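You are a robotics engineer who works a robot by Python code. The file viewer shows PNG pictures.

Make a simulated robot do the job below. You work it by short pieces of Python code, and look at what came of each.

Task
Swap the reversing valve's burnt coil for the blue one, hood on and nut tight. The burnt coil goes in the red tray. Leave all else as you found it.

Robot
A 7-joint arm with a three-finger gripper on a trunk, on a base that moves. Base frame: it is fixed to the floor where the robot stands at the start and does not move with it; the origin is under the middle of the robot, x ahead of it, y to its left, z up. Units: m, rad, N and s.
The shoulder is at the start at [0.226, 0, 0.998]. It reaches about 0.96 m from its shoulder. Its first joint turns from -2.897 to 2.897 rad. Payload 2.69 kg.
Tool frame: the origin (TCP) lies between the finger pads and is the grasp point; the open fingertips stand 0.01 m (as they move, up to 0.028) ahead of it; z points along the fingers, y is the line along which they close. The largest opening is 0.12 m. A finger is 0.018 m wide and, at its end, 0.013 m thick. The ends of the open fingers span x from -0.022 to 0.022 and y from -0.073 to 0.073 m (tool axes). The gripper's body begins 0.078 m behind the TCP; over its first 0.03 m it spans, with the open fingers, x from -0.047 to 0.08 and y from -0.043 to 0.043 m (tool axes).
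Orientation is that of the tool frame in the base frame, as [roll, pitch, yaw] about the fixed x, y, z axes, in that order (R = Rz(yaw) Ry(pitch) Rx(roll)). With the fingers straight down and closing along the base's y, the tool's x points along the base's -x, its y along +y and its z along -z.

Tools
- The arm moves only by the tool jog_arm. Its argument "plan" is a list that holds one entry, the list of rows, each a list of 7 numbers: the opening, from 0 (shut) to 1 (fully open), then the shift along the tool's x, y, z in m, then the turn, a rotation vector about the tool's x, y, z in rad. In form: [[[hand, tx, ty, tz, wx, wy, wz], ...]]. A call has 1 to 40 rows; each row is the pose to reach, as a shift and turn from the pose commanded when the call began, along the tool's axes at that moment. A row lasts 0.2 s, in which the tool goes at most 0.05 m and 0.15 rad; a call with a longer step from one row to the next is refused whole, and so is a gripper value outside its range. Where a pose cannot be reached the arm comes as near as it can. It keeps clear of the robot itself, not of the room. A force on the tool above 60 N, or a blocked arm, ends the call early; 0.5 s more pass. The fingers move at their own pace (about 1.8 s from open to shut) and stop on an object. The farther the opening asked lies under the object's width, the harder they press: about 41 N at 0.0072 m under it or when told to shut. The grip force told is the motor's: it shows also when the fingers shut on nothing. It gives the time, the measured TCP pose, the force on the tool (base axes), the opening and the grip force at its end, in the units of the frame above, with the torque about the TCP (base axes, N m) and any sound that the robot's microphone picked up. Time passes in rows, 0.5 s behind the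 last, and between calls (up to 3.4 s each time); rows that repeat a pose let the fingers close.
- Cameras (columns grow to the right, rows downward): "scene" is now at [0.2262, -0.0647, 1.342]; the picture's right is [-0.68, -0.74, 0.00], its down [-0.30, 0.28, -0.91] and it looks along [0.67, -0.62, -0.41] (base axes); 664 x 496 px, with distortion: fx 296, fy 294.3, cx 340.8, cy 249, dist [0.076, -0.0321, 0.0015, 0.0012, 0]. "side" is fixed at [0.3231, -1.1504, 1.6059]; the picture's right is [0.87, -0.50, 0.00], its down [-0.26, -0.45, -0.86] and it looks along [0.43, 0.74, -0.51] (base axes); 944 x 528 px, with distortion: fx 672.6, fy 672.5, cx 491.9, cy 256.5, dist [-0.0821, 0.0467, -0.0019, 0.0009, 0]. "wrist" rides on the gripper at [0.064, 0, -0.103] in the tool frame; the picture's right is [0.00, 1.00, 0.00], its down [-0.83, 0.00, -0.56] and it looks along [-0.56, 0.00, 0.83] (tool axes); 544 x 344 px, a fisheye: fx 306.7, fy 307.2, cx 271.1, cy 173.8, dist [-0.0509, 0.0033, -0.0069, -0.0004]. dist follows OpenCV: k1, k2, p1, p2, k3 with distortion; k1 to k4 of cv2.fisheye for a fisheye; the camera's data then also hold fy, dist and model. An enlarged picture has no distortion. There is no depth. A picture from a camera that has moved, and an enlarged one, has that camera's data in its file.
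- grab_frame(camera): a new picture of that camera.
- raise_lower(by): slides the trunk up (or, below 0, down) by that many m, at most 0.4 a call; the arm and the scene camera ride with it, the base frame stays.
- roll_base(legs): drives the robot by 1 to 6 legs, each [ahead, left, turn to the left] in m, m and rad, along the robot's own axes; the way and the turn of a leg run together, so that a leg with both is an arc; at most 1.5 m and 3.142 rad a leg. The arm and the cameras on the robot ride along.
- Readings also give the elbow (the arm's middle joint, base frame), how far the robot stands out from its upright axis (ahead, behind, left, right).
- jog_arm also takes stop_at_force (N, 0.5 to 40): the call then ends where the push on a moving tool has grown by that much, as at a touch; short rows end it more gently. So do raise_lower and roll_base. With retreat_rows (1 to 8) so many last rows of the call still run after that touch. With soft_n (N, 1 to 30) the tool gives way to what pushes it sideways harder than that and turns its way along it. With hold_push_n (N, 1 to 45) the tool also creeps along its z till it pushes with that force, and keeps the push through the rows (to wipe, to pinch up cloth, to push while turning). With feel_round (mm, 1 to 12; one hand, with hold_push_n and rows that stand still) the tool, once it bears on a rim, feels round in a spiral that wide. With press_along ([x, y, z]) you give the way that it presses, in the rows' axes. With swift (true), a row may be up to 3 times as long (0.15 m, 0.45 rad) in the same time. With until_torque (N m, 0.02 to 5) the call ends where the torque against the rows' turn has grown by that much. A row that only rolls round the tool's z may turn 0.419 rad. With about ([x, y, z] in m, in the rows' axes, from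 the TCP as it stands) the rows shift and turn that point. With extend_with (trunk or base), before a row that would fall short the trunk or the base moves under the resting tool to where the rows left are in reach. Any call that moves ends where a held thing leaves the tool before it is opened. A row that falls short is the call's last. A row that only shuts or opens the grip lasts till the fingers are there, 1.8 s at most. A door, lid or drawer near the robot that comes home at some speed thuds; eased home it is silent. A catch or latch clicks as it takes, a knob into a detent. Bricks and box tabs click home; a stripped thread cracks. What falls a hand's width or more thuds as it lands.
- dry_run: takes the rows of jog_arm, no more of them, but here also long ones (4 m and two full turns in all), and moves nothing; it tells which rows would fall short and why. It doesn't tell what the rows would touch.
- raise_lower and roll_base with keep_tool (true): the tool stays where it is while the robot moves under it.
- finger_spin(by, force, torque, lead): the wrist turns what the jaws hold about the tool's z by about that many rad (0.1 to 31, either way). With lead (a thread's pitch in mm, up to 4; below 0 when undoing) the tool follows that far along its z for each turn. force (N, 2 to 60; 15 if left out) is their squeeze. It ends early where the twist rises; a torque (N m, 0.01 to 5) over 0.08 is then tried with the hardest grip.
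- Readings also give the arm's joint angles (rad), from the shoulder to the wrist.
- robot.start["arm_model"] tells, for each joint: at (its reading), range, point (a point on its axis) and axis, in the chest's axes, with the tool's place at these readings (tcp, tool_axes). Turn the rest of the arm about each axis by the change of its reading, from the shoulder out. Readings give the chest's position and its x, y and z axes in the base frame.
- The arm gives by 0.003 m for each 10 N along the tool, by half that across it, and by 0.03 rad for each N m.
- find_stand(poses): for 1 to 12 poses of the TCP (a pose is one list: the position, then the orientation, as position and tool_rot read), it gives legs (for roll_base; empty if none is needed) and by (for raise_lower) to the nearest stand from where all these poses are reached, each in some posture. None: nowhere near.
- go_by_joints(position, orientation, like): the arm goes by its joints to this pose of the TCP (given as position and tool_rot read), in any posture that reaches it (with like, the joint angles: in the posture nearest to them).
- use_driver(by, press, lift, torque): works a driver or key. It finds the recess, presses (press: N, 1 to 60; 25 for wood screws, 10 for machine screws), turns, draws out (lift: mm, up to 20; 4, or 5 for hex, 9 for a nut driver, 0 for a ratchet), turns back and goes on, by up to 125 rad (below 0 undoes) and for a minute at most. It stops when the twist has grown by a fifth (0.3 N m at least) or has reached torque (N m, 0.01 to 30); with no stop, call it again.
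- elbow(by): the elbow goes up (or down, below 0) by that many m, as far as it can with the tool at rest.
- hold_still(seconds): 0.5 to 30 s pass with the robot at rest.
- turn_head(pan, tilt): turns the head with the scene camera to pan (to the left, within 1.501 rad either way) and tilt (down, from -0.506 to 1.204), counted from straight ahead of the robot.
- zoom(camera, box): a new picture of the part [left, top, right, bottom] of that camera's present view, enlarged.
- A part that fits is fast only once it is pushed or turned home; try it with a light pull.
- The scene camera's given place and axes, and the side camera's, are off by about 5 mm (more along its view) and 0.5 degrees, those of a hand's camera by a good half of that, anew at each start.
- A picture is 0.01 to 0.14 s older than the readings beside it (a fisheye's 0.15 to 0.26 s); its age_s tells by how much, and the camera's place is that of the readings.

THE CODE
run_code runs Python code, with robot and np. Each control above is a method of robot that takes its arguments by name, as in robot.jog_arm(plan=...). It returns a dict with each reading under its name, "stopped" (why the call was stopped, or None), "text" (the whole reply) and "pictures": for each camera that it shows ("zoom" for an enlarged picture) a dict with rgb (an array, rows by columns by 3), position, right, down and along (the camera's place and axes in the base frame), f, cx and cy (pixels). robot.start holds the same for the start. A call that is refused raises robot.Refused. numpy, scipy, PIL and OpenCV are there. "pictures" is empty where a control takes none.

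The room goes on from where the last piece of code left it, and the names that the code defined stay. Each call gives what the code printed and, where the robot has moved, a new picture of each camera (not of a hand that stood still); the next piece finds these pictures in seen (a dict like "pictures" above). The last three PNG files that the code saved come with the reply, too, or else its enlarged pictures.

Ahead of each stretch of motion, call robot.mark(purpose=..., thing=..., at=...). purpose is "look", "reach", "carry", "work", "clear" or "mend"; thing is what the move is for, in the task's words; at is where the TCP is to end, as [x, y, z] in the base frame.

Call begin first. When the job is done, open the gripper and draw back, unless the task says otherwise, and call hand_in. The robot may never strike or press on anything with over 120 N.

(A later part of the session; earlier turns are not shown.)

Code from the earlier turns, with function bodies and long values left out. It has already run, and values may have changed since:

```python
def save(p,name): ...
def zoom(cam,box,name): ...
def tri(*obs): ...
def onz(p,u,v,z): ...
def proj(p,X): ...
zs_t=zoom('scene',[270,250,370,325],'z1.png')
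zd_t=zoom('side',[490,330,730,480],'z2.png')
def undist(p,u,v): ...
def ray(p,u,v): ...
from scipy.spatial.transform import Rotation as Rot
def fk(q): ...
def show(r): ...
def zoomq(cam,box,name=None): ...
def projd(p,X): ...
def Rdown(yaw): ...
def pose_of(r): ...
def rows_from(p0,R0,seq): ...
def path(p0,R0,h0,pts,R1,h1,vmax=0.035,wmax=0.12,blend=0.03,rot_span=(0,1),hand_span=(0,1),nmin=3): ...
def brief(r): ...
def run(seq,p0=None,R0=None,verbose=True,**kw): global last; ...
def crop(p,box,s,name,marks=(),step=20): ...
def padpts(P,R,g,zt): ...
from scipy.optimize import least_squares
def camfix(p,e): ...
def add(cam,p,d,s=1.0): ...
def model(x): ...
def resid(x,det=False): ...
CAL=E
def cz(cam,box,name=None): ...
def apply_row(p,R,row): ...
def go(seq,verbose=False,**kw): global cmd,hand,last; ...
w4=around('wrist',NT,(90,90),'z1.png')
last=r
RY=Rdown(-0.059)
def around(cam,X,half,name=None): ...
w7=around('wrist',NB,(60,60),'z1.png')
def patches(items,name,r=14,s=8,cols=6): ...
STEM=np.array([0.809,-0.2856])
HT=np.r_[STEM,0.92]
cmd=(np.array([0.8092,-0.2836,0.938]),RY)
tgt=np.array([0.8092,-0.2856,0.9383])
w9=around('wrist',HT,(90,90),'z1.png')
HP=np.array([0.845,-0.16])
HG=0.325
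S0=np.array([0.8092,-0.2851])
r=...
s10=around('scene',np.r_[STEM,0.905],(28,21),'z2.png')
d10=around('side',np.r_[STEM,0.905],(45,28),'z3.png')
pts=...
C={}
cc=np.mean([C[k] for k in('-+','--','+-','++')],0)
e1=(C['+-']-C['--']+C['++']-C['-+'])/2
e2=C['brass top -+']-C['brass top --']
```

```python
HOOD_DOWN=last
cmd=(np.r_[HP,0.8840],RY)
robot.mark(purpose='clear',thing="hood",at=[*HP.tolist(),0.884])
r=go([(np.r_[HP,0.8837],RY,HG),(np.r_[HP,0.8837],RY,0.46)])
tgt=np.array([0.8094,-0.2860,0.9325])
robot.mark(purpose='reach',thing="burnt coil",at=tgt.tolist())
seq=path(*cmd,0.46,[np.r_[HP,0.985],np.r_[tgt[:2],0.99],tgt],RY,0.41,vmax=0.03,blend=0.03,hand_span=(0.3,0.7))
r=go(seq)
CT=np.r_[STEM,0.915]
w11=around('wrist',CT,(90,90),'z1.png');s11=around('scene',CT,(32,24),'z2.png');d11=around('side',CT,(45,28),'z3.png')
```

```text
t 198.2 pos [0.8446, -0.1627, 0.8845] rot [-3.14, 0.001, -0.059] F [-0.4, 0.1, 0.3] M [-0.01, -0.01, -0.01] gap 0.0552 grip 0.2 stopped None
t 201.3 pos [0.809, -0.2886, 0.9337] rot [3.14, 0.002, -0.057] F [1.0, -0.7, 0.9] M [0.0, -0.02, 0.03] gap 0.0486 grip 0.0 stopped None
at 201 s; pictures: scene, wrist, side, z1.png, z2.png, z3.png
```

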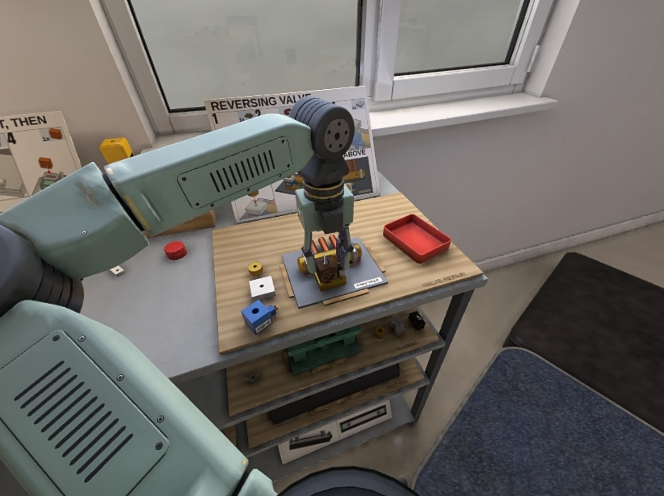

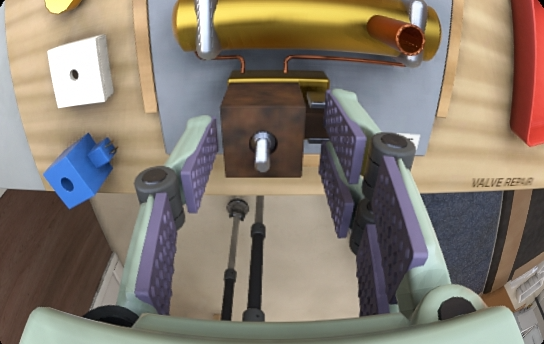

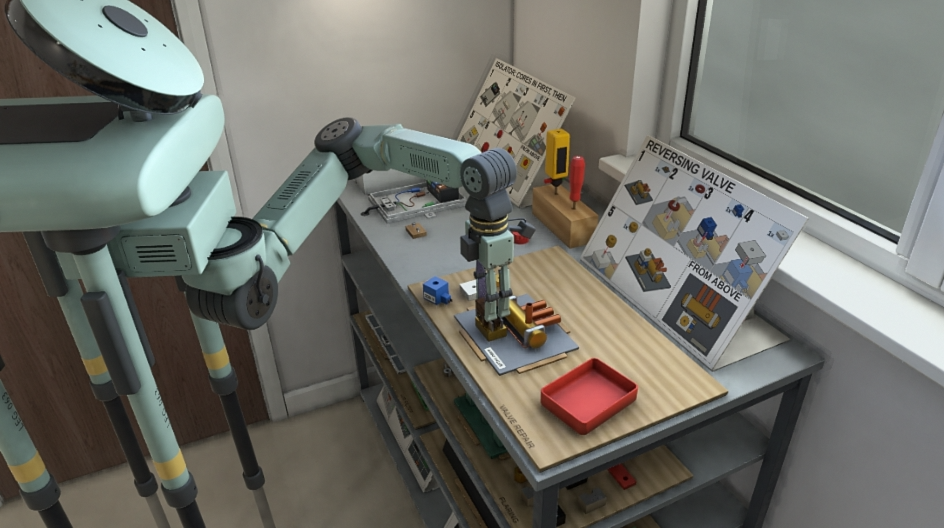

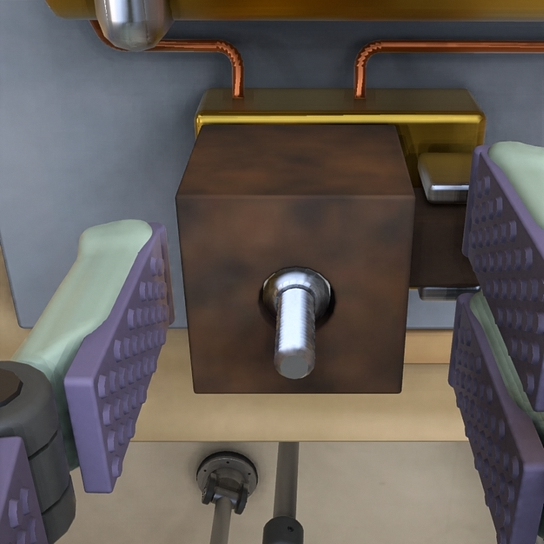

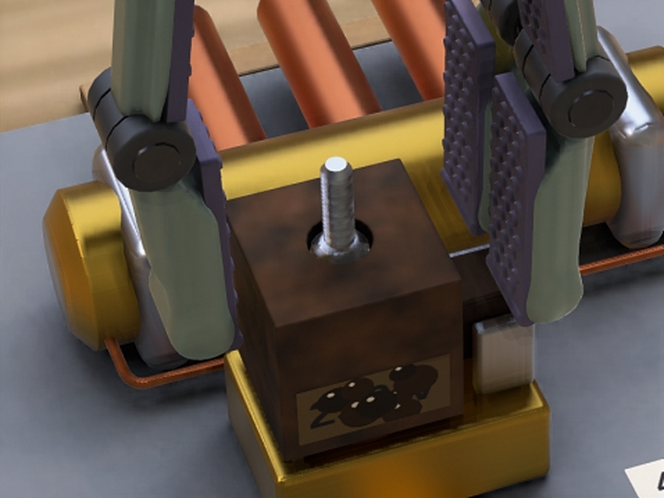

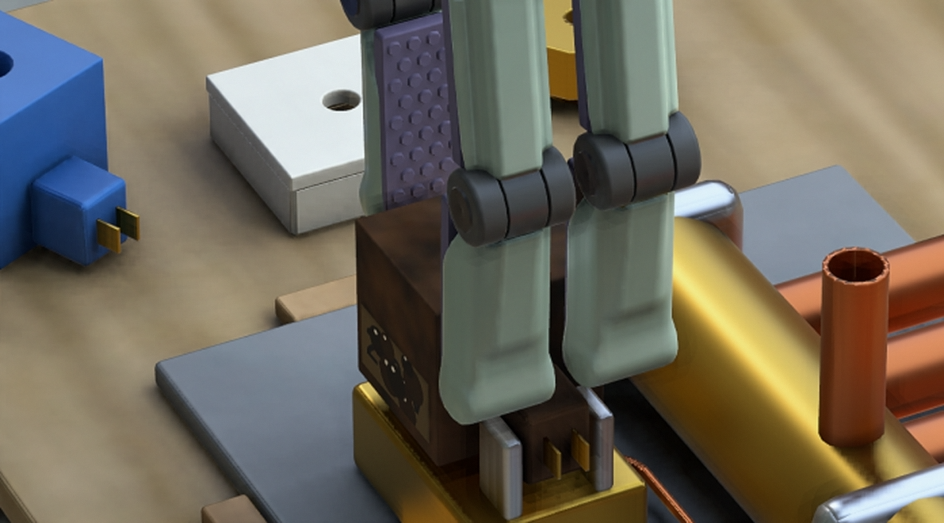

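```python
cmd=(np.array([0.8092,-0.288,0.9331]),RY)
tgt=np.array([0.8094,-0.2853,0.9322]);CG=0.25
robot.mark(purpose='reach',thing="burnt coil",at=tgt.tolist())
r=go([(tgt,RY,0.36),(tgt,RY,CG),(tgt,RY,CG),(tgt,RY,CG)],verbose=True)
COIL_GRIP=last
w12=around('wrist',CT,(90,90),'z1.png');s12=around('scene',CT,(32,24),'z2.png');d12=around('side',CT,(45,28),'z3.png')
WBOX=[180,50,360,230]
wref_coil=cz('wrist',WBOX)
```

```text
time: 202.6
position: [0.8102, -0.2859, 0.9326]
tool_rot: [3.14, 0.002, -0.057]
force: [0.7, 0.4, -0.6]
mean force: [0.18, 0.33, -0.06]
moment: [-0.02, 0.01, -0.01]
finger_gap: 0.0361
grasp_force: 31.9
joint angles: [-1.171, 1.902, 1.326, 1.948, 1.169, 1.663, -1.234]
elbow: [0.6802, 0.0479, 1.1203]
joints allow a turn about the tool's z of: [4.189, -1.396]
trunk travel left (down, up): [-0.573, 0.04]
robot x, y, heading: [0.1987, -0.044, -0.458]
stands out: [0.737, 0.306, 0.371, 0.306]
chest position: [0.3121, -0.1026, 0.9956]
chest axes: [[0.8978, -0.4405, 0.0], [0.4405, 0.8978, 0.0], [0.0, 0.0, 1.0]]
head pan, tilt: [0.049, 0.721]
at 203 s; pictures: scene, wrist, side, z1.png, z2.png, z3.png
```

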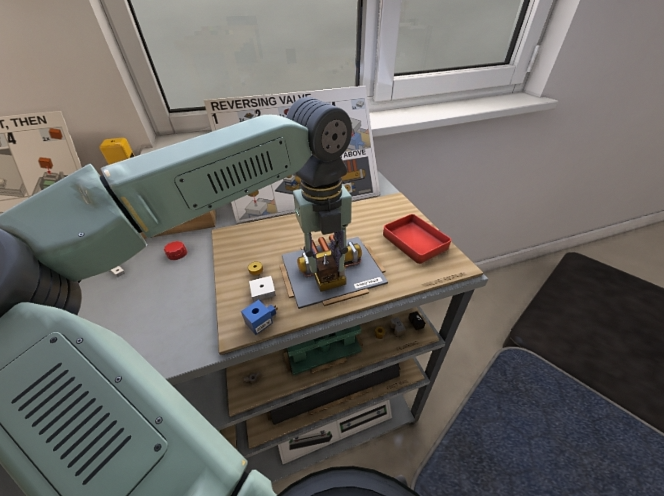

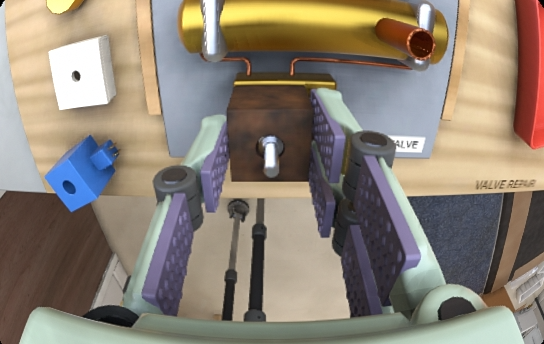

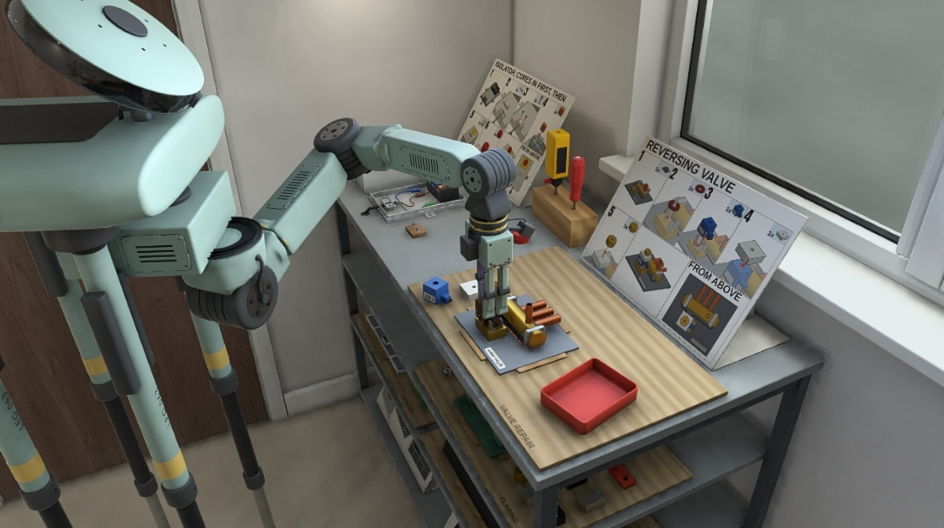

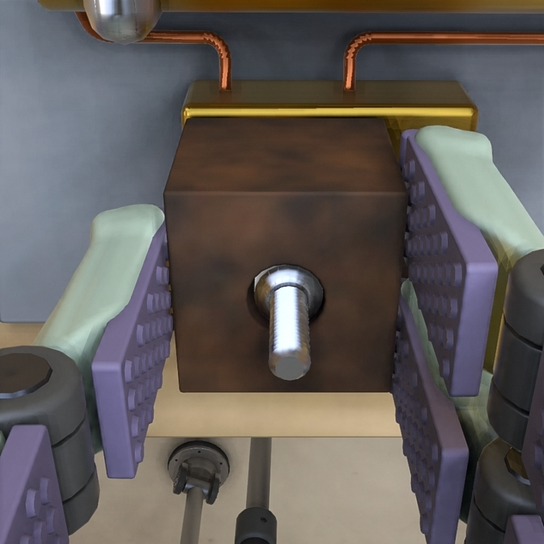

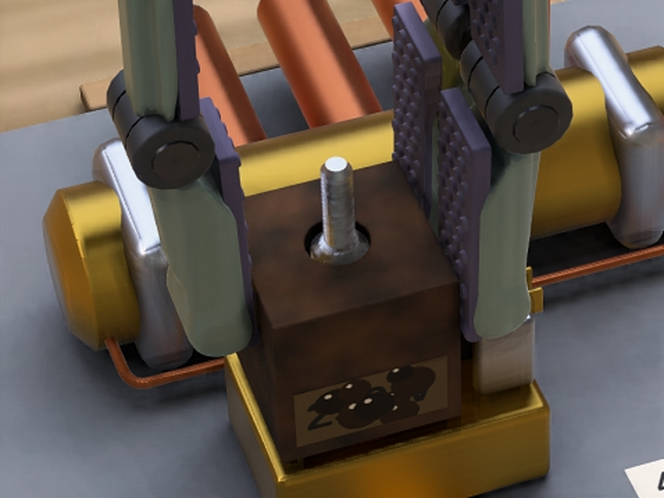

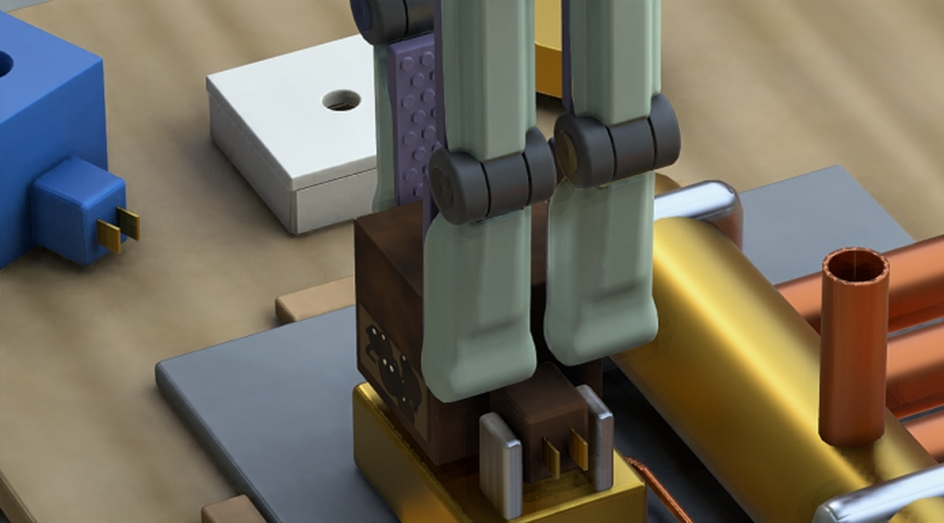

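```python
TRAY=np.array([0.8554,-0.529])
robot.mark(purpose='carry',thing="burnt coil",at=[*TRAY.tolist(),0.906])
S0=np.array([0.8094,-0.2856])
r=go([(np.r_[S0,z],RY,CG) for z in np.linspace(0.937,0.997,13)],stop_at_force=10,verbose=True)
COIL_UP=last
w13=around('wrist',CT,(90,90),'z1.png');s13=around('scene',np.r_[STEM,0.925],(42,32),'z2.png');d13=around('side',np.r_[STEM,0.925],(60,36),'z3.png')
```

```text
time: 205.6
position: [0.8101, -0.2864, 0.9968]
tool_rot: [3.14, 0.002, -0.057]
force: [-0.1, -0.2, -0.9]
moment: [0.02, 0.01, 0.0]
finger_gap: 0.0361
grasp_force: 31.1
joint angles: [-1.159, 1.984, 1.232, 1.843, 1.072, 1.756, -1.203]
elbow: [0.6706, 0.0409, 1.1511]
joints allow a turn about the tool's z of: [4.189, -0.873]
trunk travel left (down, up): [-0.573, 0.04]
robot x, y, heading: [0.1987, -0.044, -0.458]
stands out: [0.737, 0.306, 0.359, 0.306]
chest position: [0.3122, -0.1026, 0.9956]
chest axes: [[0.8978, -0.4404, -0.0001], [0.4404, 0.8978, 0.0], [0.0001, 0.0, 1.0]]
head pan, tilt: [0.049, 0.721]
at 206 s; pictures: scene, wrist, side, z1.png, z2.png, z3.png
```

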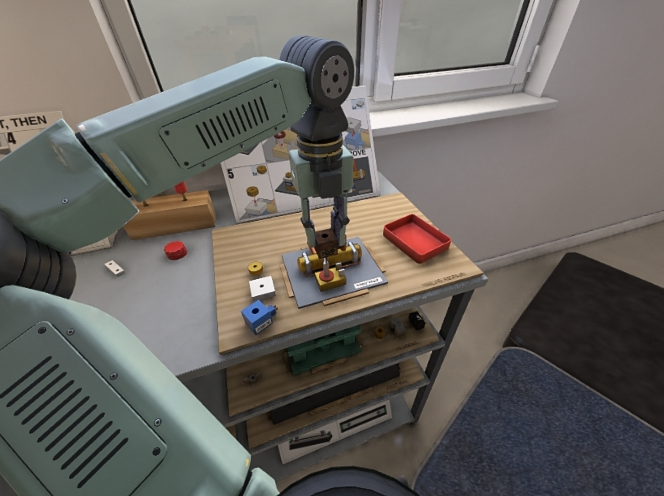

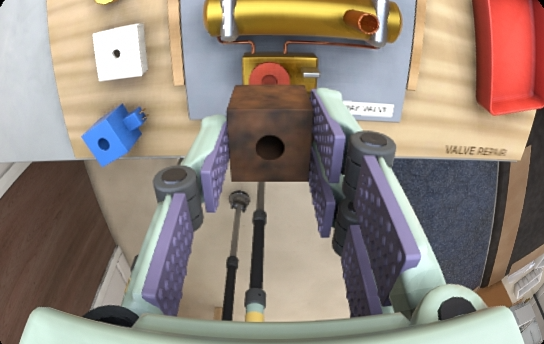

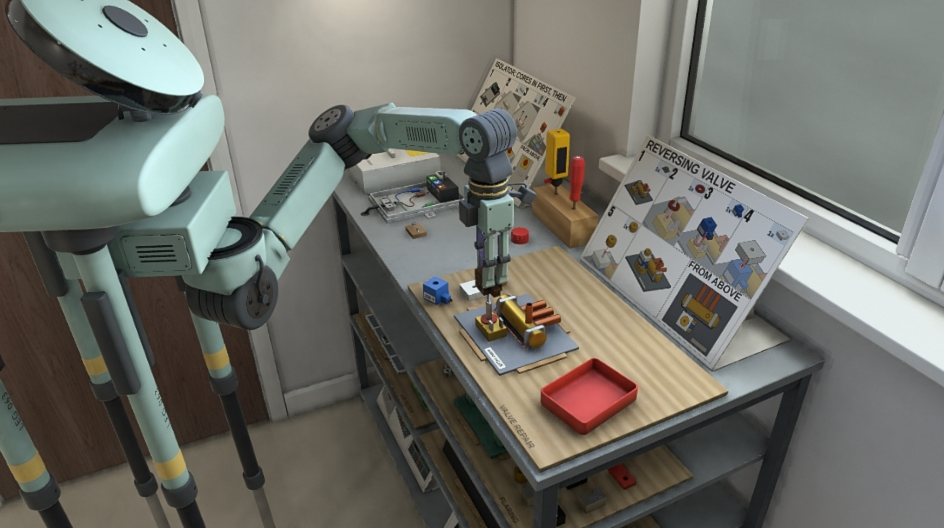

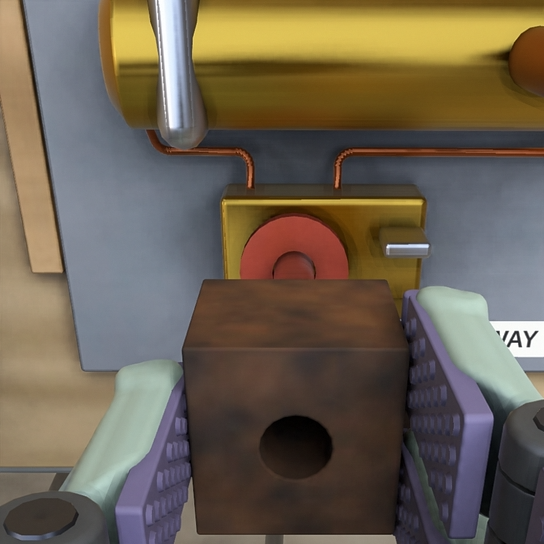

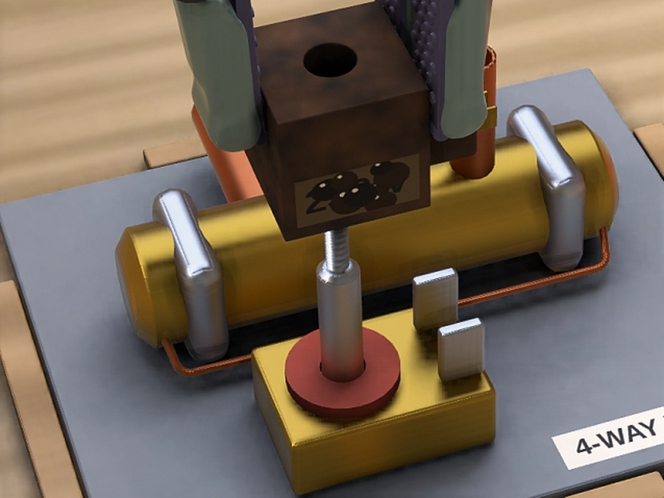

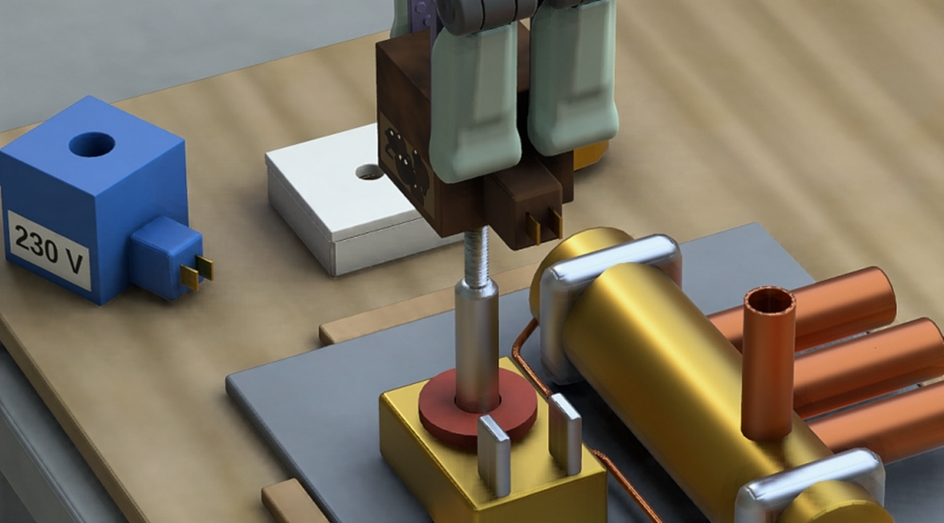

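```python
RT=Rdown(0.175)
TP=TRAY+0.003*np.array([-np.sin(0.175),np.cos(0.175)])
robot.mark(purpose='carry',thing="burnt coil",at=[*TP.tolist(),0.906])
seq=path(*cmd,CG,[np.r_[S0+[0.003,-0.015],1.008],np.r_[TP,1.0],np.r_[TP,0.916]],RT,CG,vmax=0.04,blend=0.05,rot_span=(0.1,0.7))
print(len(seq),robot.dry_run(plan=[rows_from(*cmd,seq)])['text'])
r=go(seq)
if not r['stopped']:
    r=go([(np.r_[TP,z],RT,CG) for z in np.arange(0.914,0.899,-0.002)],stop_at_force=3)
TT=np.r_[TP,0.88]
w14=around('wrist',TT,(140,110),'z1.png');s14=around('scene',TT,(42,32),'z2.png');d14=around('side',TT,(80,50),'z3.png')
```

```text
12 every row is in reach
t 208.5 pos [0.8577, -0.5264, 0.9168] rot [-3.141, 0.002, 0.173] F [0.6, -0.1, -1.6] M [0.0, -0.02, 0.0] gap 0.0361 grip 31.5 stopped None
time: 210.3
position: [0.8573, -0.5244, 0.9067]
tool_rot: [3.14, 0.002, 0.173]
force: [-0.2, -0.6, 0.1]
moment: [-0.02, -0.03, 0.03]
finger_gap: 0.0361
grasp_force: 31.2
joint angles: [-0.45, 1.887, 1.58, 1.337, 1.26, 1.635, -1.524]
elbow: [0.7452, -0.1835, 1.1046]
joints allow a turn about the tool's z of: [4.538, -1.571]
trunk travel left (down, up): [-0.574, 0.039]
robot x, y, heading: [0.1987, -0.044, -0.458]
stands out: [0.877, 0.306, 0.306, 0.306]
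chest position: [0.3132, -0.1021, 0.9961]
chest axes: [[0.8978, -0.4405, 0.0], [0.4405, 0.8978, 0.0], [0.0, 0.0, 1.0]]
head pan, tilt: [0.049, 0.721]
stopped in row 7: the force on the tool changed by as much as was asked; the commanded pose now lies on the row's line, as far along as the tool got
at 210 s; pictures: scene, wrist, side, z1.png, z2.png, z3.png
```

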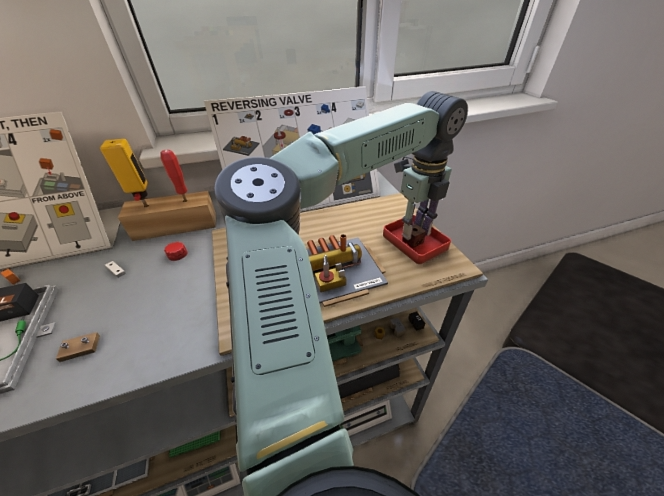

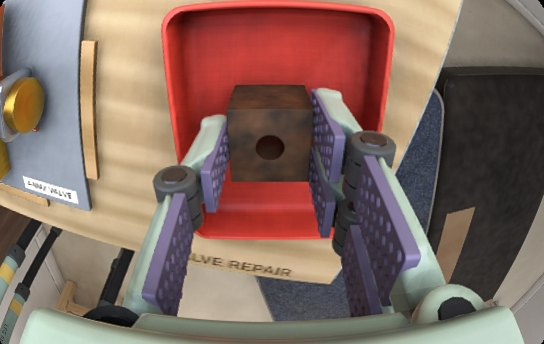

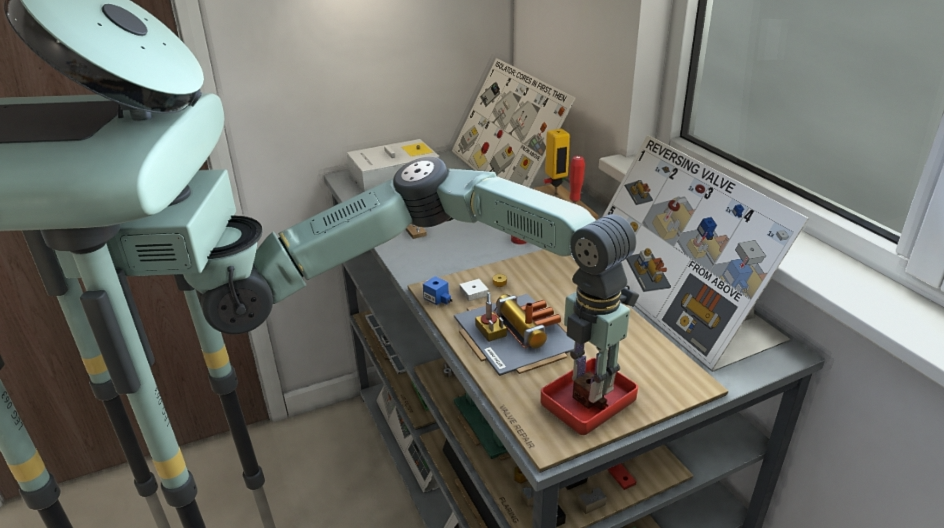

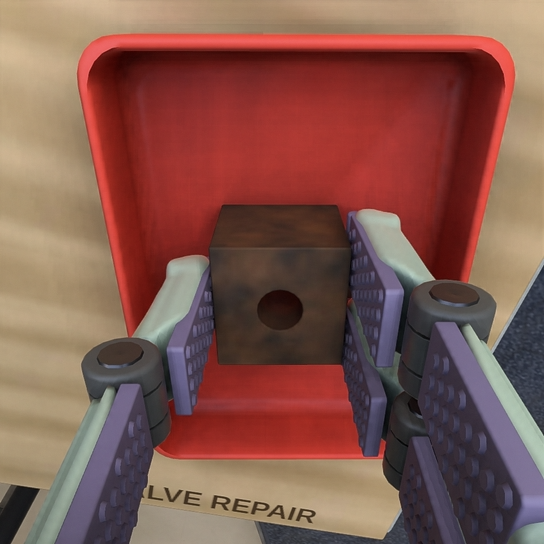

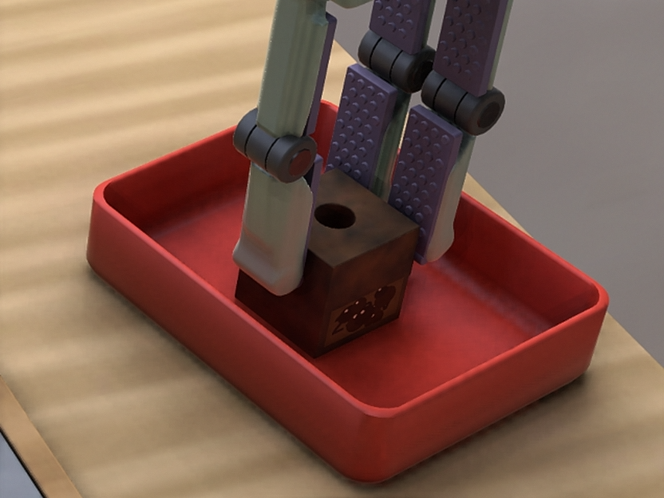

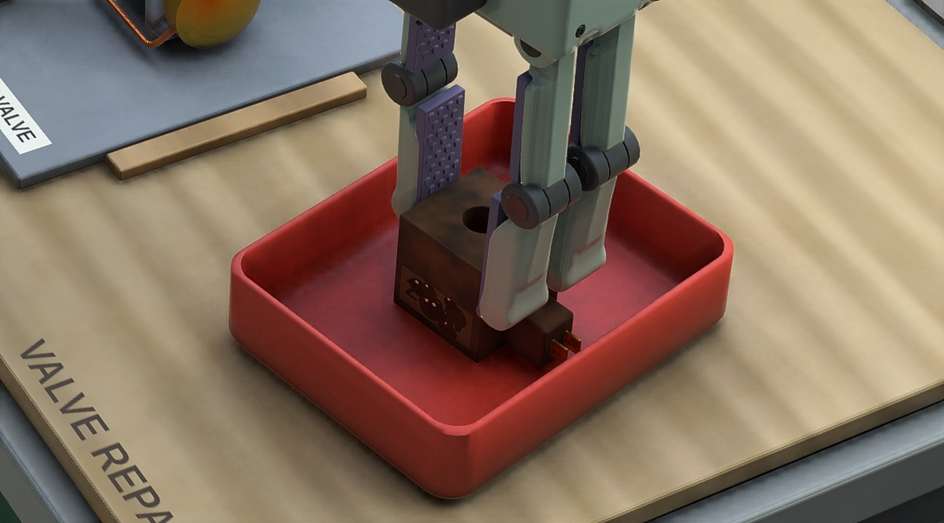

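```python
cmd=(np.r_[TP,0.9062],RT)
robot.mark(purpose='clear',thing="burnt coil",at=[*TP.tolist(),0.906])
r=go([(np.r_[TP,0.9058],RT,CG),(np.r_[TP,0.9058],RT,0.38)])
BL=np.array([0.773,-0.1397]);RB=Rdown(0.372)
tgt=np.r_[BL,0.9024]
robot.mark(purpose='reach',thing="blue coil",at=tgt.tolist())
seq=path(*cmd,0.38,[np.r_[TP,0.995],np.r_[BL,0.995],np.r_[BL,0.925]],RB,0.44,vmax=0.045,blend=0.045,rot_span=(0.2,0.8),hand_span=(0.2,0.6))
seq+=[(np.r_[BL,z],RB,0.44) for z in (0.917,0.909,0.904,0.9024)]
seq=path(*cmd,0.38,[np.r_[TP,0.995],np.r_[BL,0.995],tgt],RB,0.44,vmax=0.04,blend=0.045,rot_span=(0.2,0.8),hand_span=(0.2,0.6))
print(len(seq),robot.dry_run(plan=[rows_from(*cmd,seq)])['text'])
r=go(seq)
BT=np.r_[BL,0.885]
w15=cz('wrist',WBOX,'z1.png');s15=around('scene',BT,(36,27),'z2.png');d15=around('side',BT,(45,28),'z3.png')
```

```text
t 211.0 pos [0.8562, -0.5266, 0.9076] rot [-3.141, 0.002, 0.173] F [-0.2, -1.0, -0.3] M [0.01, 0.04, -0.02] gap 0.0452 grip 0.0 stopped None
21 every row is in reach
t 215.5 pos [0.7725, -0.1397, 0.9027] rot [3.14, 0.0, 0.374] F [0.9, -0.6, -0.3] M [0.03, -0.01, -0.05] gap 0.0533 grip 0.1 stopped None
at 216 s; pictures: scene, wrist, side, z1.png, z2.png, z3.png
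```

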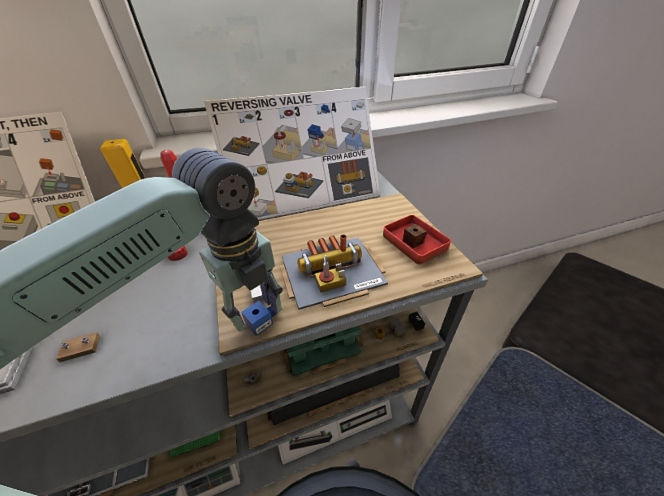

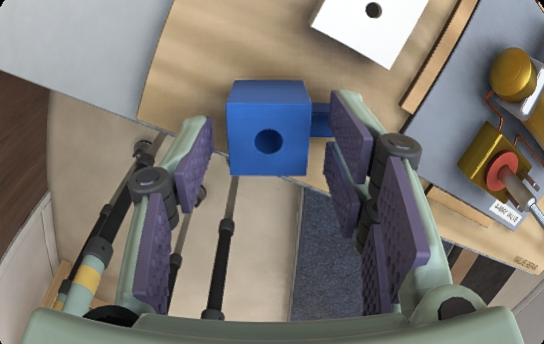

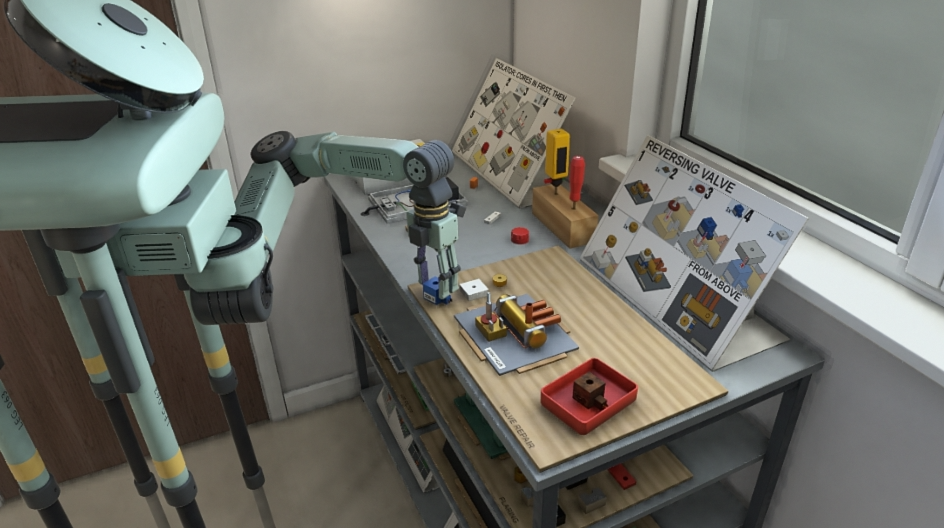

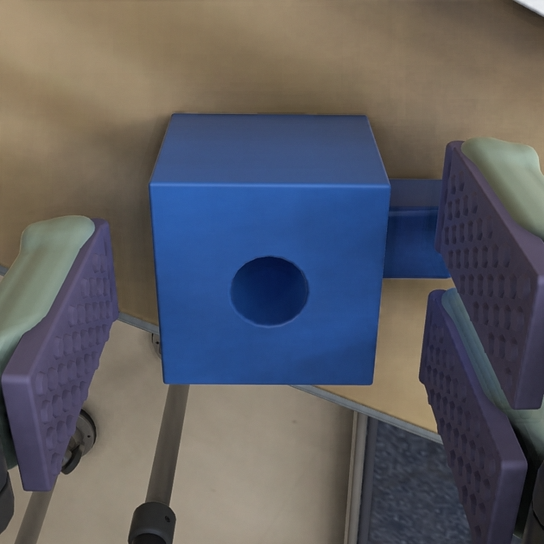

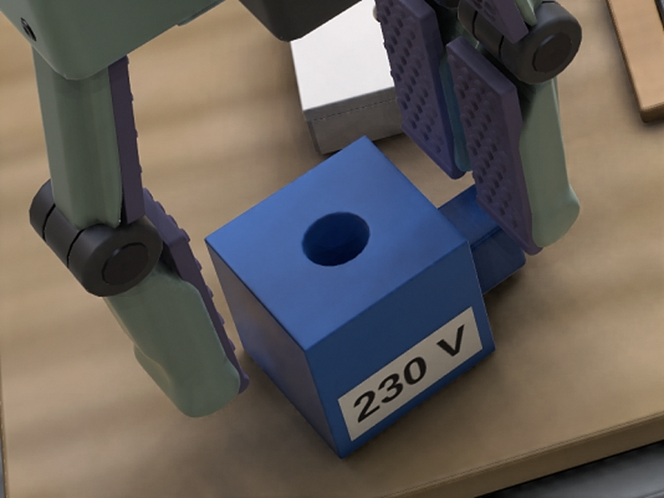

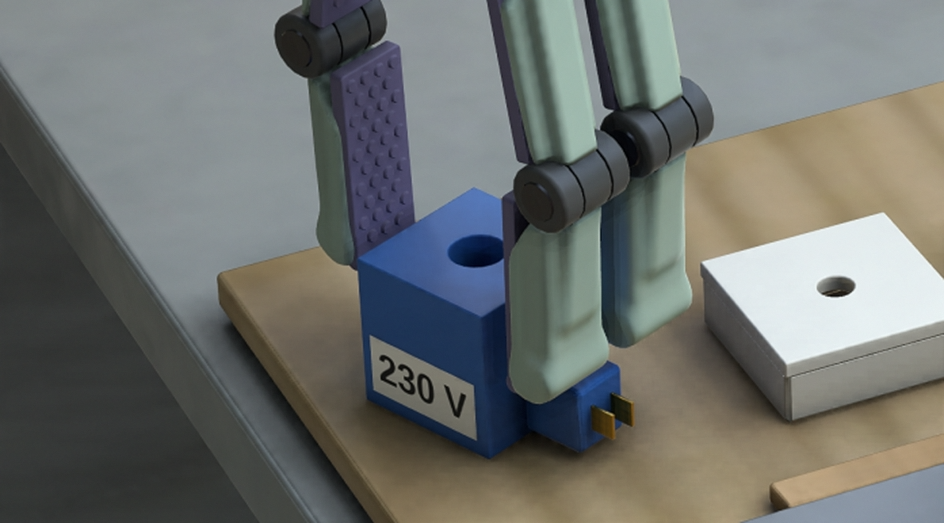

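```python
save(wref_coil,'z1.png')
def to_tool(p,r):
    P,R=pose_of(r);q=dict(p);q['position']=R.inv().apply(p['position']-P)
    for k in('right','down','along'): q[k]=R.inv().apply(p[k])
    return q
def boxfit(p,r,corners,w=0.0355,h=0.0355):
    """corners: {(sx,sy,sz):(u,v)} of a box in tool axes; sz 0 top, 1 bottom -> centre of top face, rotation"""
    q=to_tool(p,r)
    def f(x):
        o=[]
        for (a,b,c),uv in corners.items(): o+=list(proj(q,x[:3]+Rot.from_rotvec(x[3:]).apply([a*w/2,b*w/2,c*h]))-uv)
        return np.r_[o,x[3:5]/0.005]
    s=least_squares(f,[0,0,0.013,0,0,0],x_scale=0.001);return s.x,np.abs(s.fun).max()
print(boxfit(w15,last,{(1,-1,0):(149.5,183),(1,1,0):(391,185.5),(-1,-1,0):(164,384),(-1,1,0):(373,385),(1,-1,1):(171.5,113.5),(1,1,1):(367,115)}))
print(boxfit(w12,COIL_GRIP,{(1,-1,0):(163.5,191),(1,1,0):(406,192),(-1,-1,0):(179,391),(-1,1,0):(391,392),(1,-1,1):(186,118),(1,1,1):(384,118)}))
```

```text
(array([-0.0002,  0.0013,  0.0158,  0.0004, -0.0004,  0.0029]), np.float64(0.4067423423626906))
(array([-0.0024,  0.0011,  0.0154, -0.003 , -0.0015, -0.005 ]), np.float64(1.1645225006108149))
at 216 s; pictures: z1.png
```

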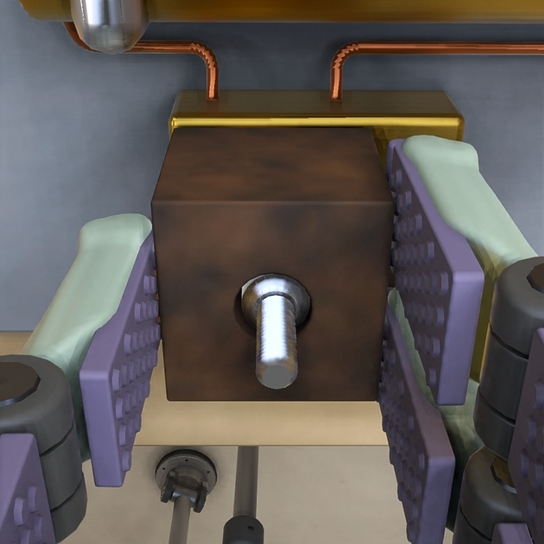

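```python
def to_tool(p,r=None):
    q=dict(p);a=np.arctan2(0.5564,0.8309)
    q['position']=np.array([0.064,0,-0.103]);q['right']=np.array([0,1.,0]);q['down']=np.array([-np.cos(a),0,-np.sin(a)]);q['along']=np.array([-np.sin(a),0,np.cos(a)])
    return camfix(q,CAL['wrist'])
print('blue',boxfit(w15,None,{(1,-1,0):(149.5,183),(1,1,0):(391,185.5),(-1,-1,0):(164,384),(-1,1,0):(373,385),(1,-1,1):(171.5,113.5),(1,1,1):(367,115)}))
print('burnt',boxfit(wref_coil,None,{(1,-1,0):(152,201),(1,1,0):(393,201.5),(-1,-1,0):(167,400),(-1,1,0):(378,401),(1,-1,1):(173,127),(1,1,1):(371,127.5)}))
print('hood',boxfit(w9,None,{(1,-1,0):(156,169),(1,1,0):(454,169),(-1,-1,0):(181,412),(-1,1,0):(431,412)},w=0.0435))
for z in (0.014,0.015,0.016,0.017): print('nut',z,onz(to_tool(w7),300,317,z),onz(to_tool(w4),282,293,z))
robot.mark(purpose='reach',thing="blue coil",at=tgt.tolist())
r=go([(tgt,RB,0.36),(tgt,RB,CG),(tgt,RB,CG),(tgt,RB,CG)],verbose=True)
BLUE_GRIP=last
w16=cz('wrist',WBOX,'z1.png')
```

```text
blue (array([-0.0002,  0.0008,  0.016 ,  0.0012, -0.0006,  0.0069]), np.float64(0.49200976380132033))
burnt (array([-0.002 ,  0.0013,  0.0139, -0.0016,  0.    , -0.0009]), np.float64(1.4756107753725018))
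hood (array([-0.0013,  0.0014,  0.0163, -0.0021, -0.0009, -0.0049]), np.float64(0.7183143466697857))
nut 0.014 [-0.      0.0012  0.014 ] [-0.0004  0.0013  0.014 ]
nut 0.015 [-0.0005  0.0013  0.015 ] [-0.001   0.0013  0.015 ]
nut 0.016 [-0.0011  0.0013  0.016 ] [-0.0015  0.0013  0.016 ]
nut 0.017 [-0.0016  0.0013  0.017 ] [-0.0021  0.0013  0.017 ]
time: 217.3
position: [0.7725, -0.1396, 0.9027]
tool_rot: [3.14, 0.0, 0.374]
force: [0.3, -0.9, 0.2]
mean force: [0.23, 0.24, 0.0]
moment: [-0.01, 0.01, 0.01]
finger_gap: 0.036
grasp_force: 31.7
joint angles: [-1.604, 1.77, 1.258, 2.18, 1.227, 1.703, -1.461]
elbow: [0.5783, 0.1595, 1.0782]
joints allow a turn about the tool's z of: [4.538, -1.222]
trunk travel left (down, up): [-0.574, 0.039]
robot x, y, heading: [0.1987, -0.044, -0.458]
stands out: [0.622, 0.306, 0.425, 0.306]
chest position: [0.3132, -0.1021, 0.9966]
chest axes: [[0.8978, -0.4405, 0.0], [0.4405, 0.8978, 0.0], [0.0, 0.0, 1.0]]
head pan, tilt: [0.049, 0.721]
at 217 s; pictures: scene, wrist, side, z1.png
```

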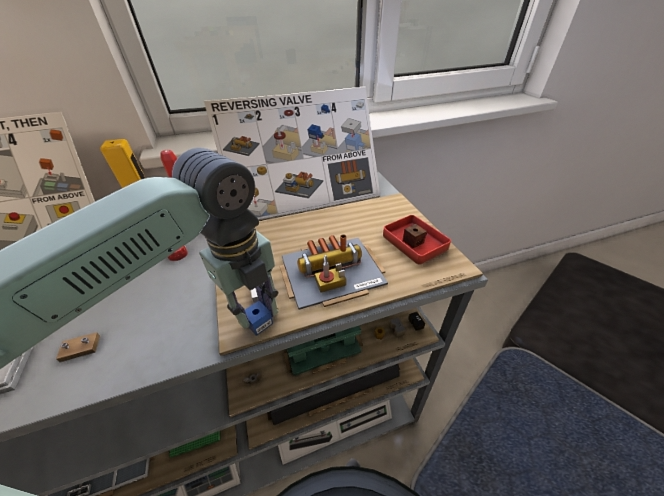

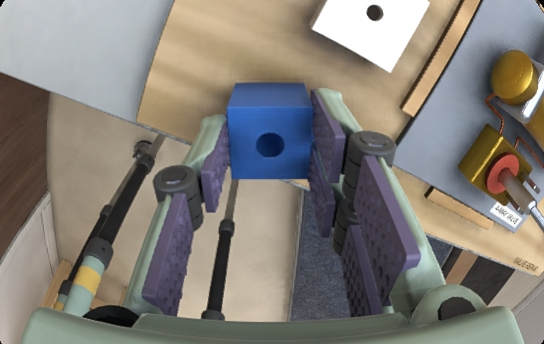

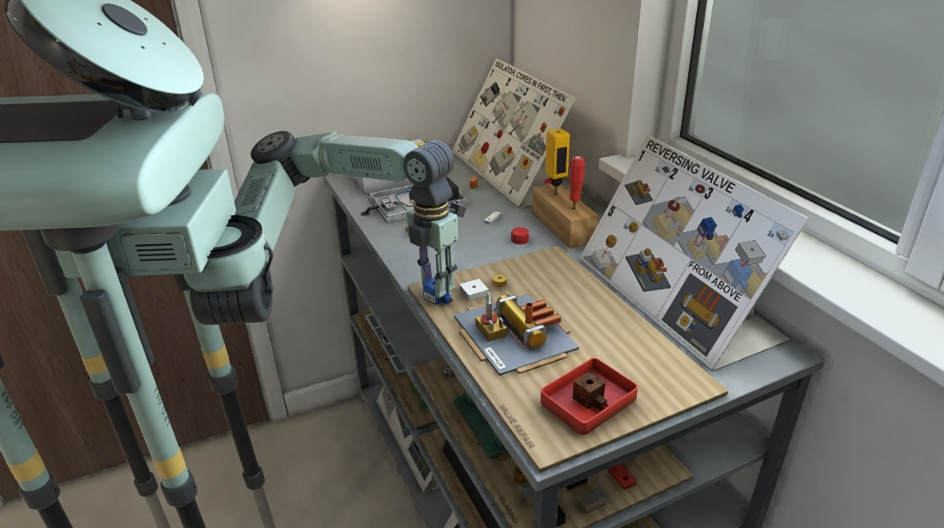

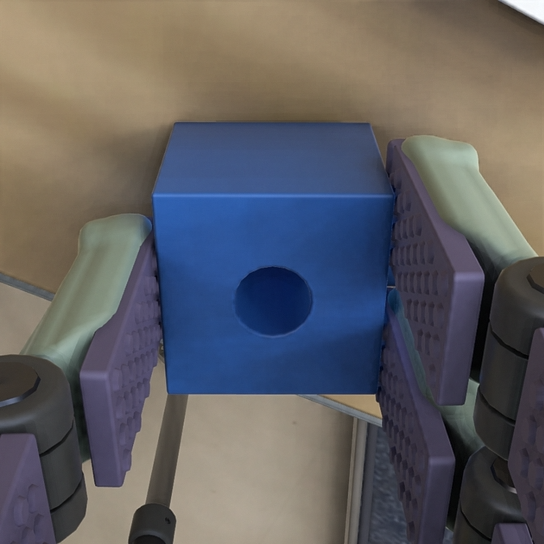

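```python
print('blue',boxfit(w16,None,{(1,-1,0):(152,195),(1,1,0):(394,196.5),(-1,-1,0):(167,393),(-1,1,0):(377,395),(1,-1,1):(174,122),(1,1,1):(371,123.5)}))
S1=np.array([0.8088,-0.2854]);RV=Rdown(-0.054)
robot.mark(purpose='carry',thing="blue coil",at=[*S1.tolist(),0.9325])
seq=path(*cmd,CG,[np.r_[BL,1.005],np.r_[S1,1.012],np.r_[S1,0.9935]],RV,CG,vmax=0.03,blend=0.04,rot_span=(0.15,0.8))
print(np.round([s[0] for s in seq],3))
r=go(seq)
w17=cz('wrist',WBOX,'z1.png');s17=around('scene',np.r_[STEM,0.925],(42,32),'z2.png');d17=around('side',np.r_[STEM,0.925],(60,36),'z3.png')
```

```text
blue (array([-0.0015,  0.0013,  0.0149, -0.0019,  0.0014,  0.0037]), np.float64(1.1077000838654385))
[[ 0.773 -0.14   0.907]
 [ 0.773 -0.14   0.918]
 [ 0.773 -0.14   0.936]
 [ 0.773 -0.14   0.958]
 [ 0.774 -0.142  0.984]
 [ 0.778 -0.16   1.003]
 [ 0.785 -0.188  1.007]
 [ 0.791 -0.215  1.009]
 [ 0.798 -0.24   1.01 ]
 [ 0.803 -0.261  1.01 ]
 [ 0.807 -0.278  1.006]
 [ 0.809 -0.285  0.998]
 [ 0.809 -0.285  0.994]]
t 220.3 pos [0.8091, -0.2857, 0.9944] rot [-3.14, 0.002, -0.053] F [-0.1, 0.5, -1.6] M [0.01, -0.03, -0.01] gap 0.036 grip 30.9 stopped None
at 220 s; pictures: scene, wrist, side, z1.png, z2.png, z3.png
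```

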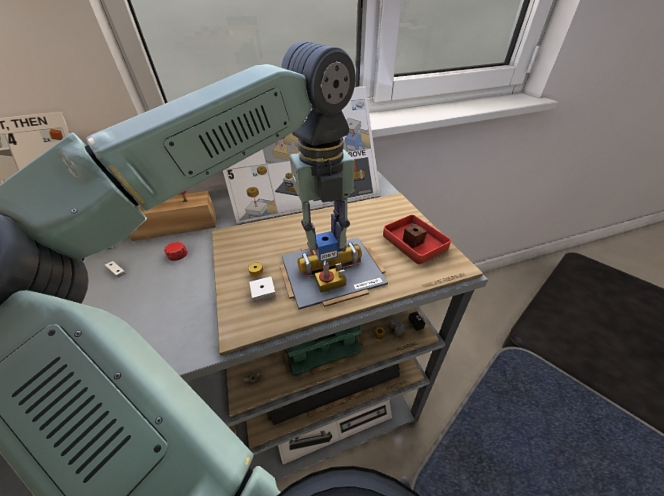

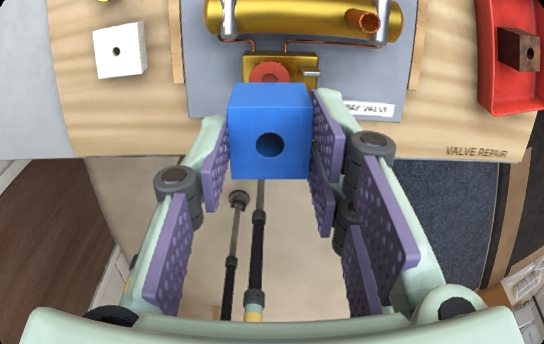

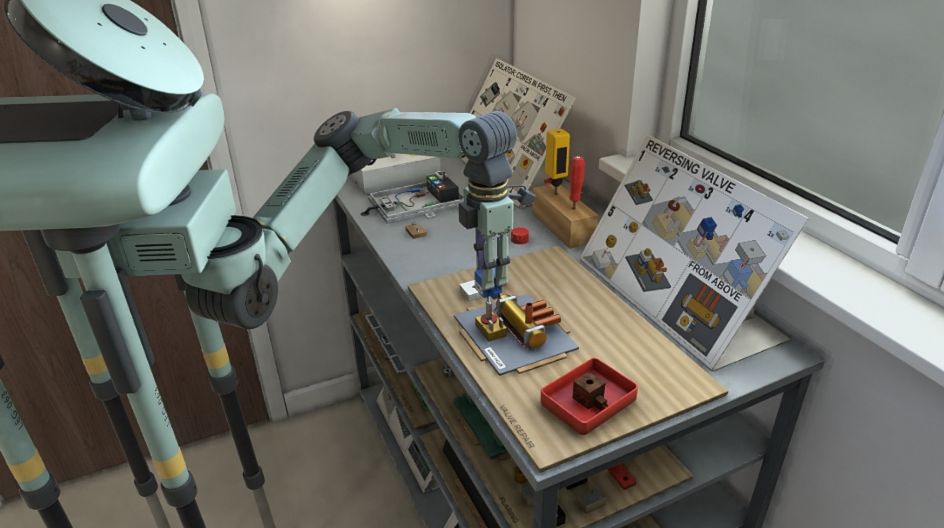

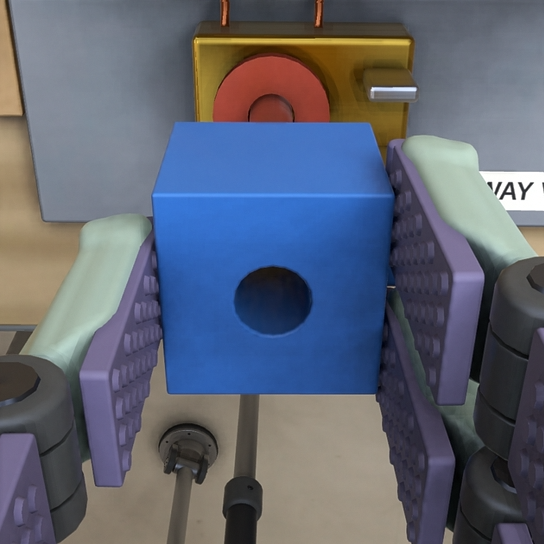

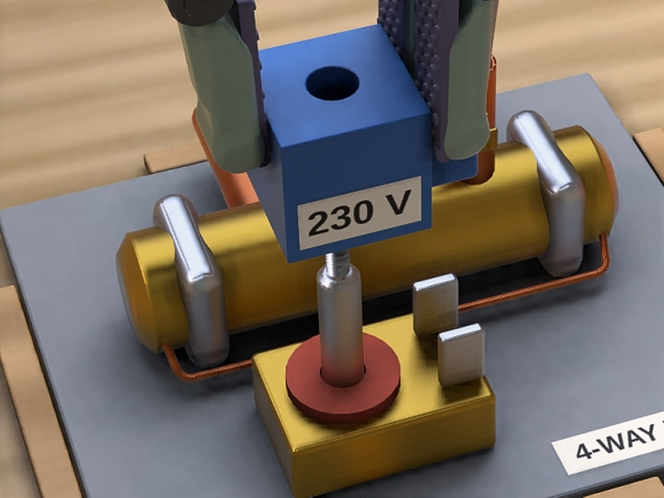

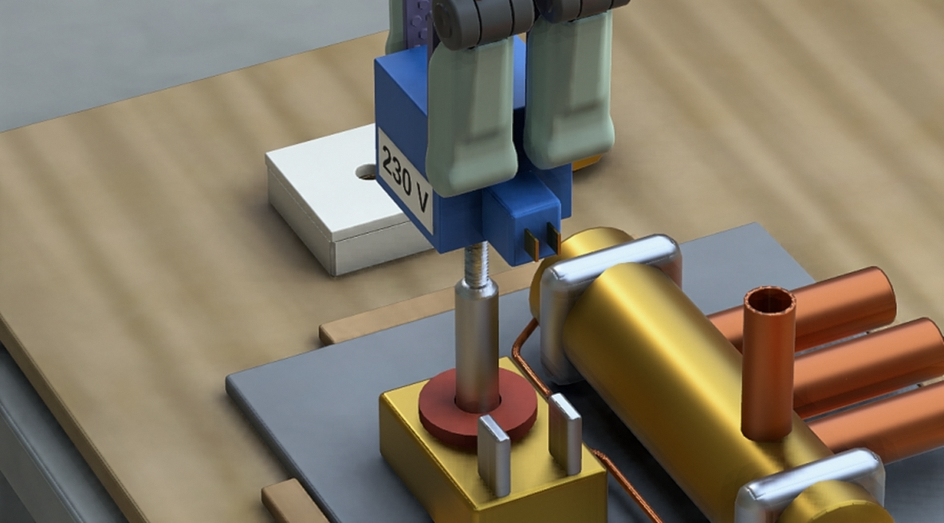

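```python
def wfit(obs,x0,w=0.0355,h=0.0355):
    def f(x):
        o=[]
        for p,(a,b,c),uv in obs: o+=list(proj(p,x[:3]+Rot.from_rotvec(x[3:]).apply([a*w/2,b*w/2,-c*h]))-uv)
        return np.r_[o,x[3:5]/0.01]
    s=least_squares(f,x0,x_scale=0.001);x=s.x
    return x,x[:3]+Rot.from_rotvec(x[3:]).apply([0,0,-h]),np.round(s.fun,1)
print(wfit([(s17,(-1,1,0),(277,147)),(s17,(-1,-1,0),(432,112)),(s17,(-1,1,1),(288,263)),(s17,(-1,-1,1),(431,228)),(s17,(0,0,0),(332,83)),
 (d17,(-1,1,0),(374,59)),(d17,(-1,1,1),(376,179)),(d17,(-1,-1,1),(440,254)),(d17,(1,-1,1),(571,216))],[0.809,-0.286,0.98,0,0,-0.05]))
print('tube shoulder',tri((s17,339,273),(d17,477,287)),'tabs',tri((s17,461,326),(d17,493,425)),tri((s17,436,277),(d17,565,403)))
```

```text
(array([ 0.8084, -0.2863,  0.9804,  0.0029, -0.0051, -0.0585]), array([ 0.8086, -0.2862,  0.9449]), array([ 2.4, -0.1, -2. ,  0.2, -1. , -0.8, -0.1, -0.9, -0.4, -0.8, -0.5,
       -0.3,  0.3,  1.6, -1.1,  0.3, -0.3,  0.6,  0.3, -0.5]))
tube shoulder (array([ 0.8096, -0.2862,  0.9184]), [0.0001, 0.0001]) tabs (array([ 0.7983, -0.3143,  0.8987]), [0.0004, 0.0004]) (array([ 0.8178, -0.3155,  0.8986]), [0.0001, 0.0001])
at 220 s; pictures: none, as the robot has not moved
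```

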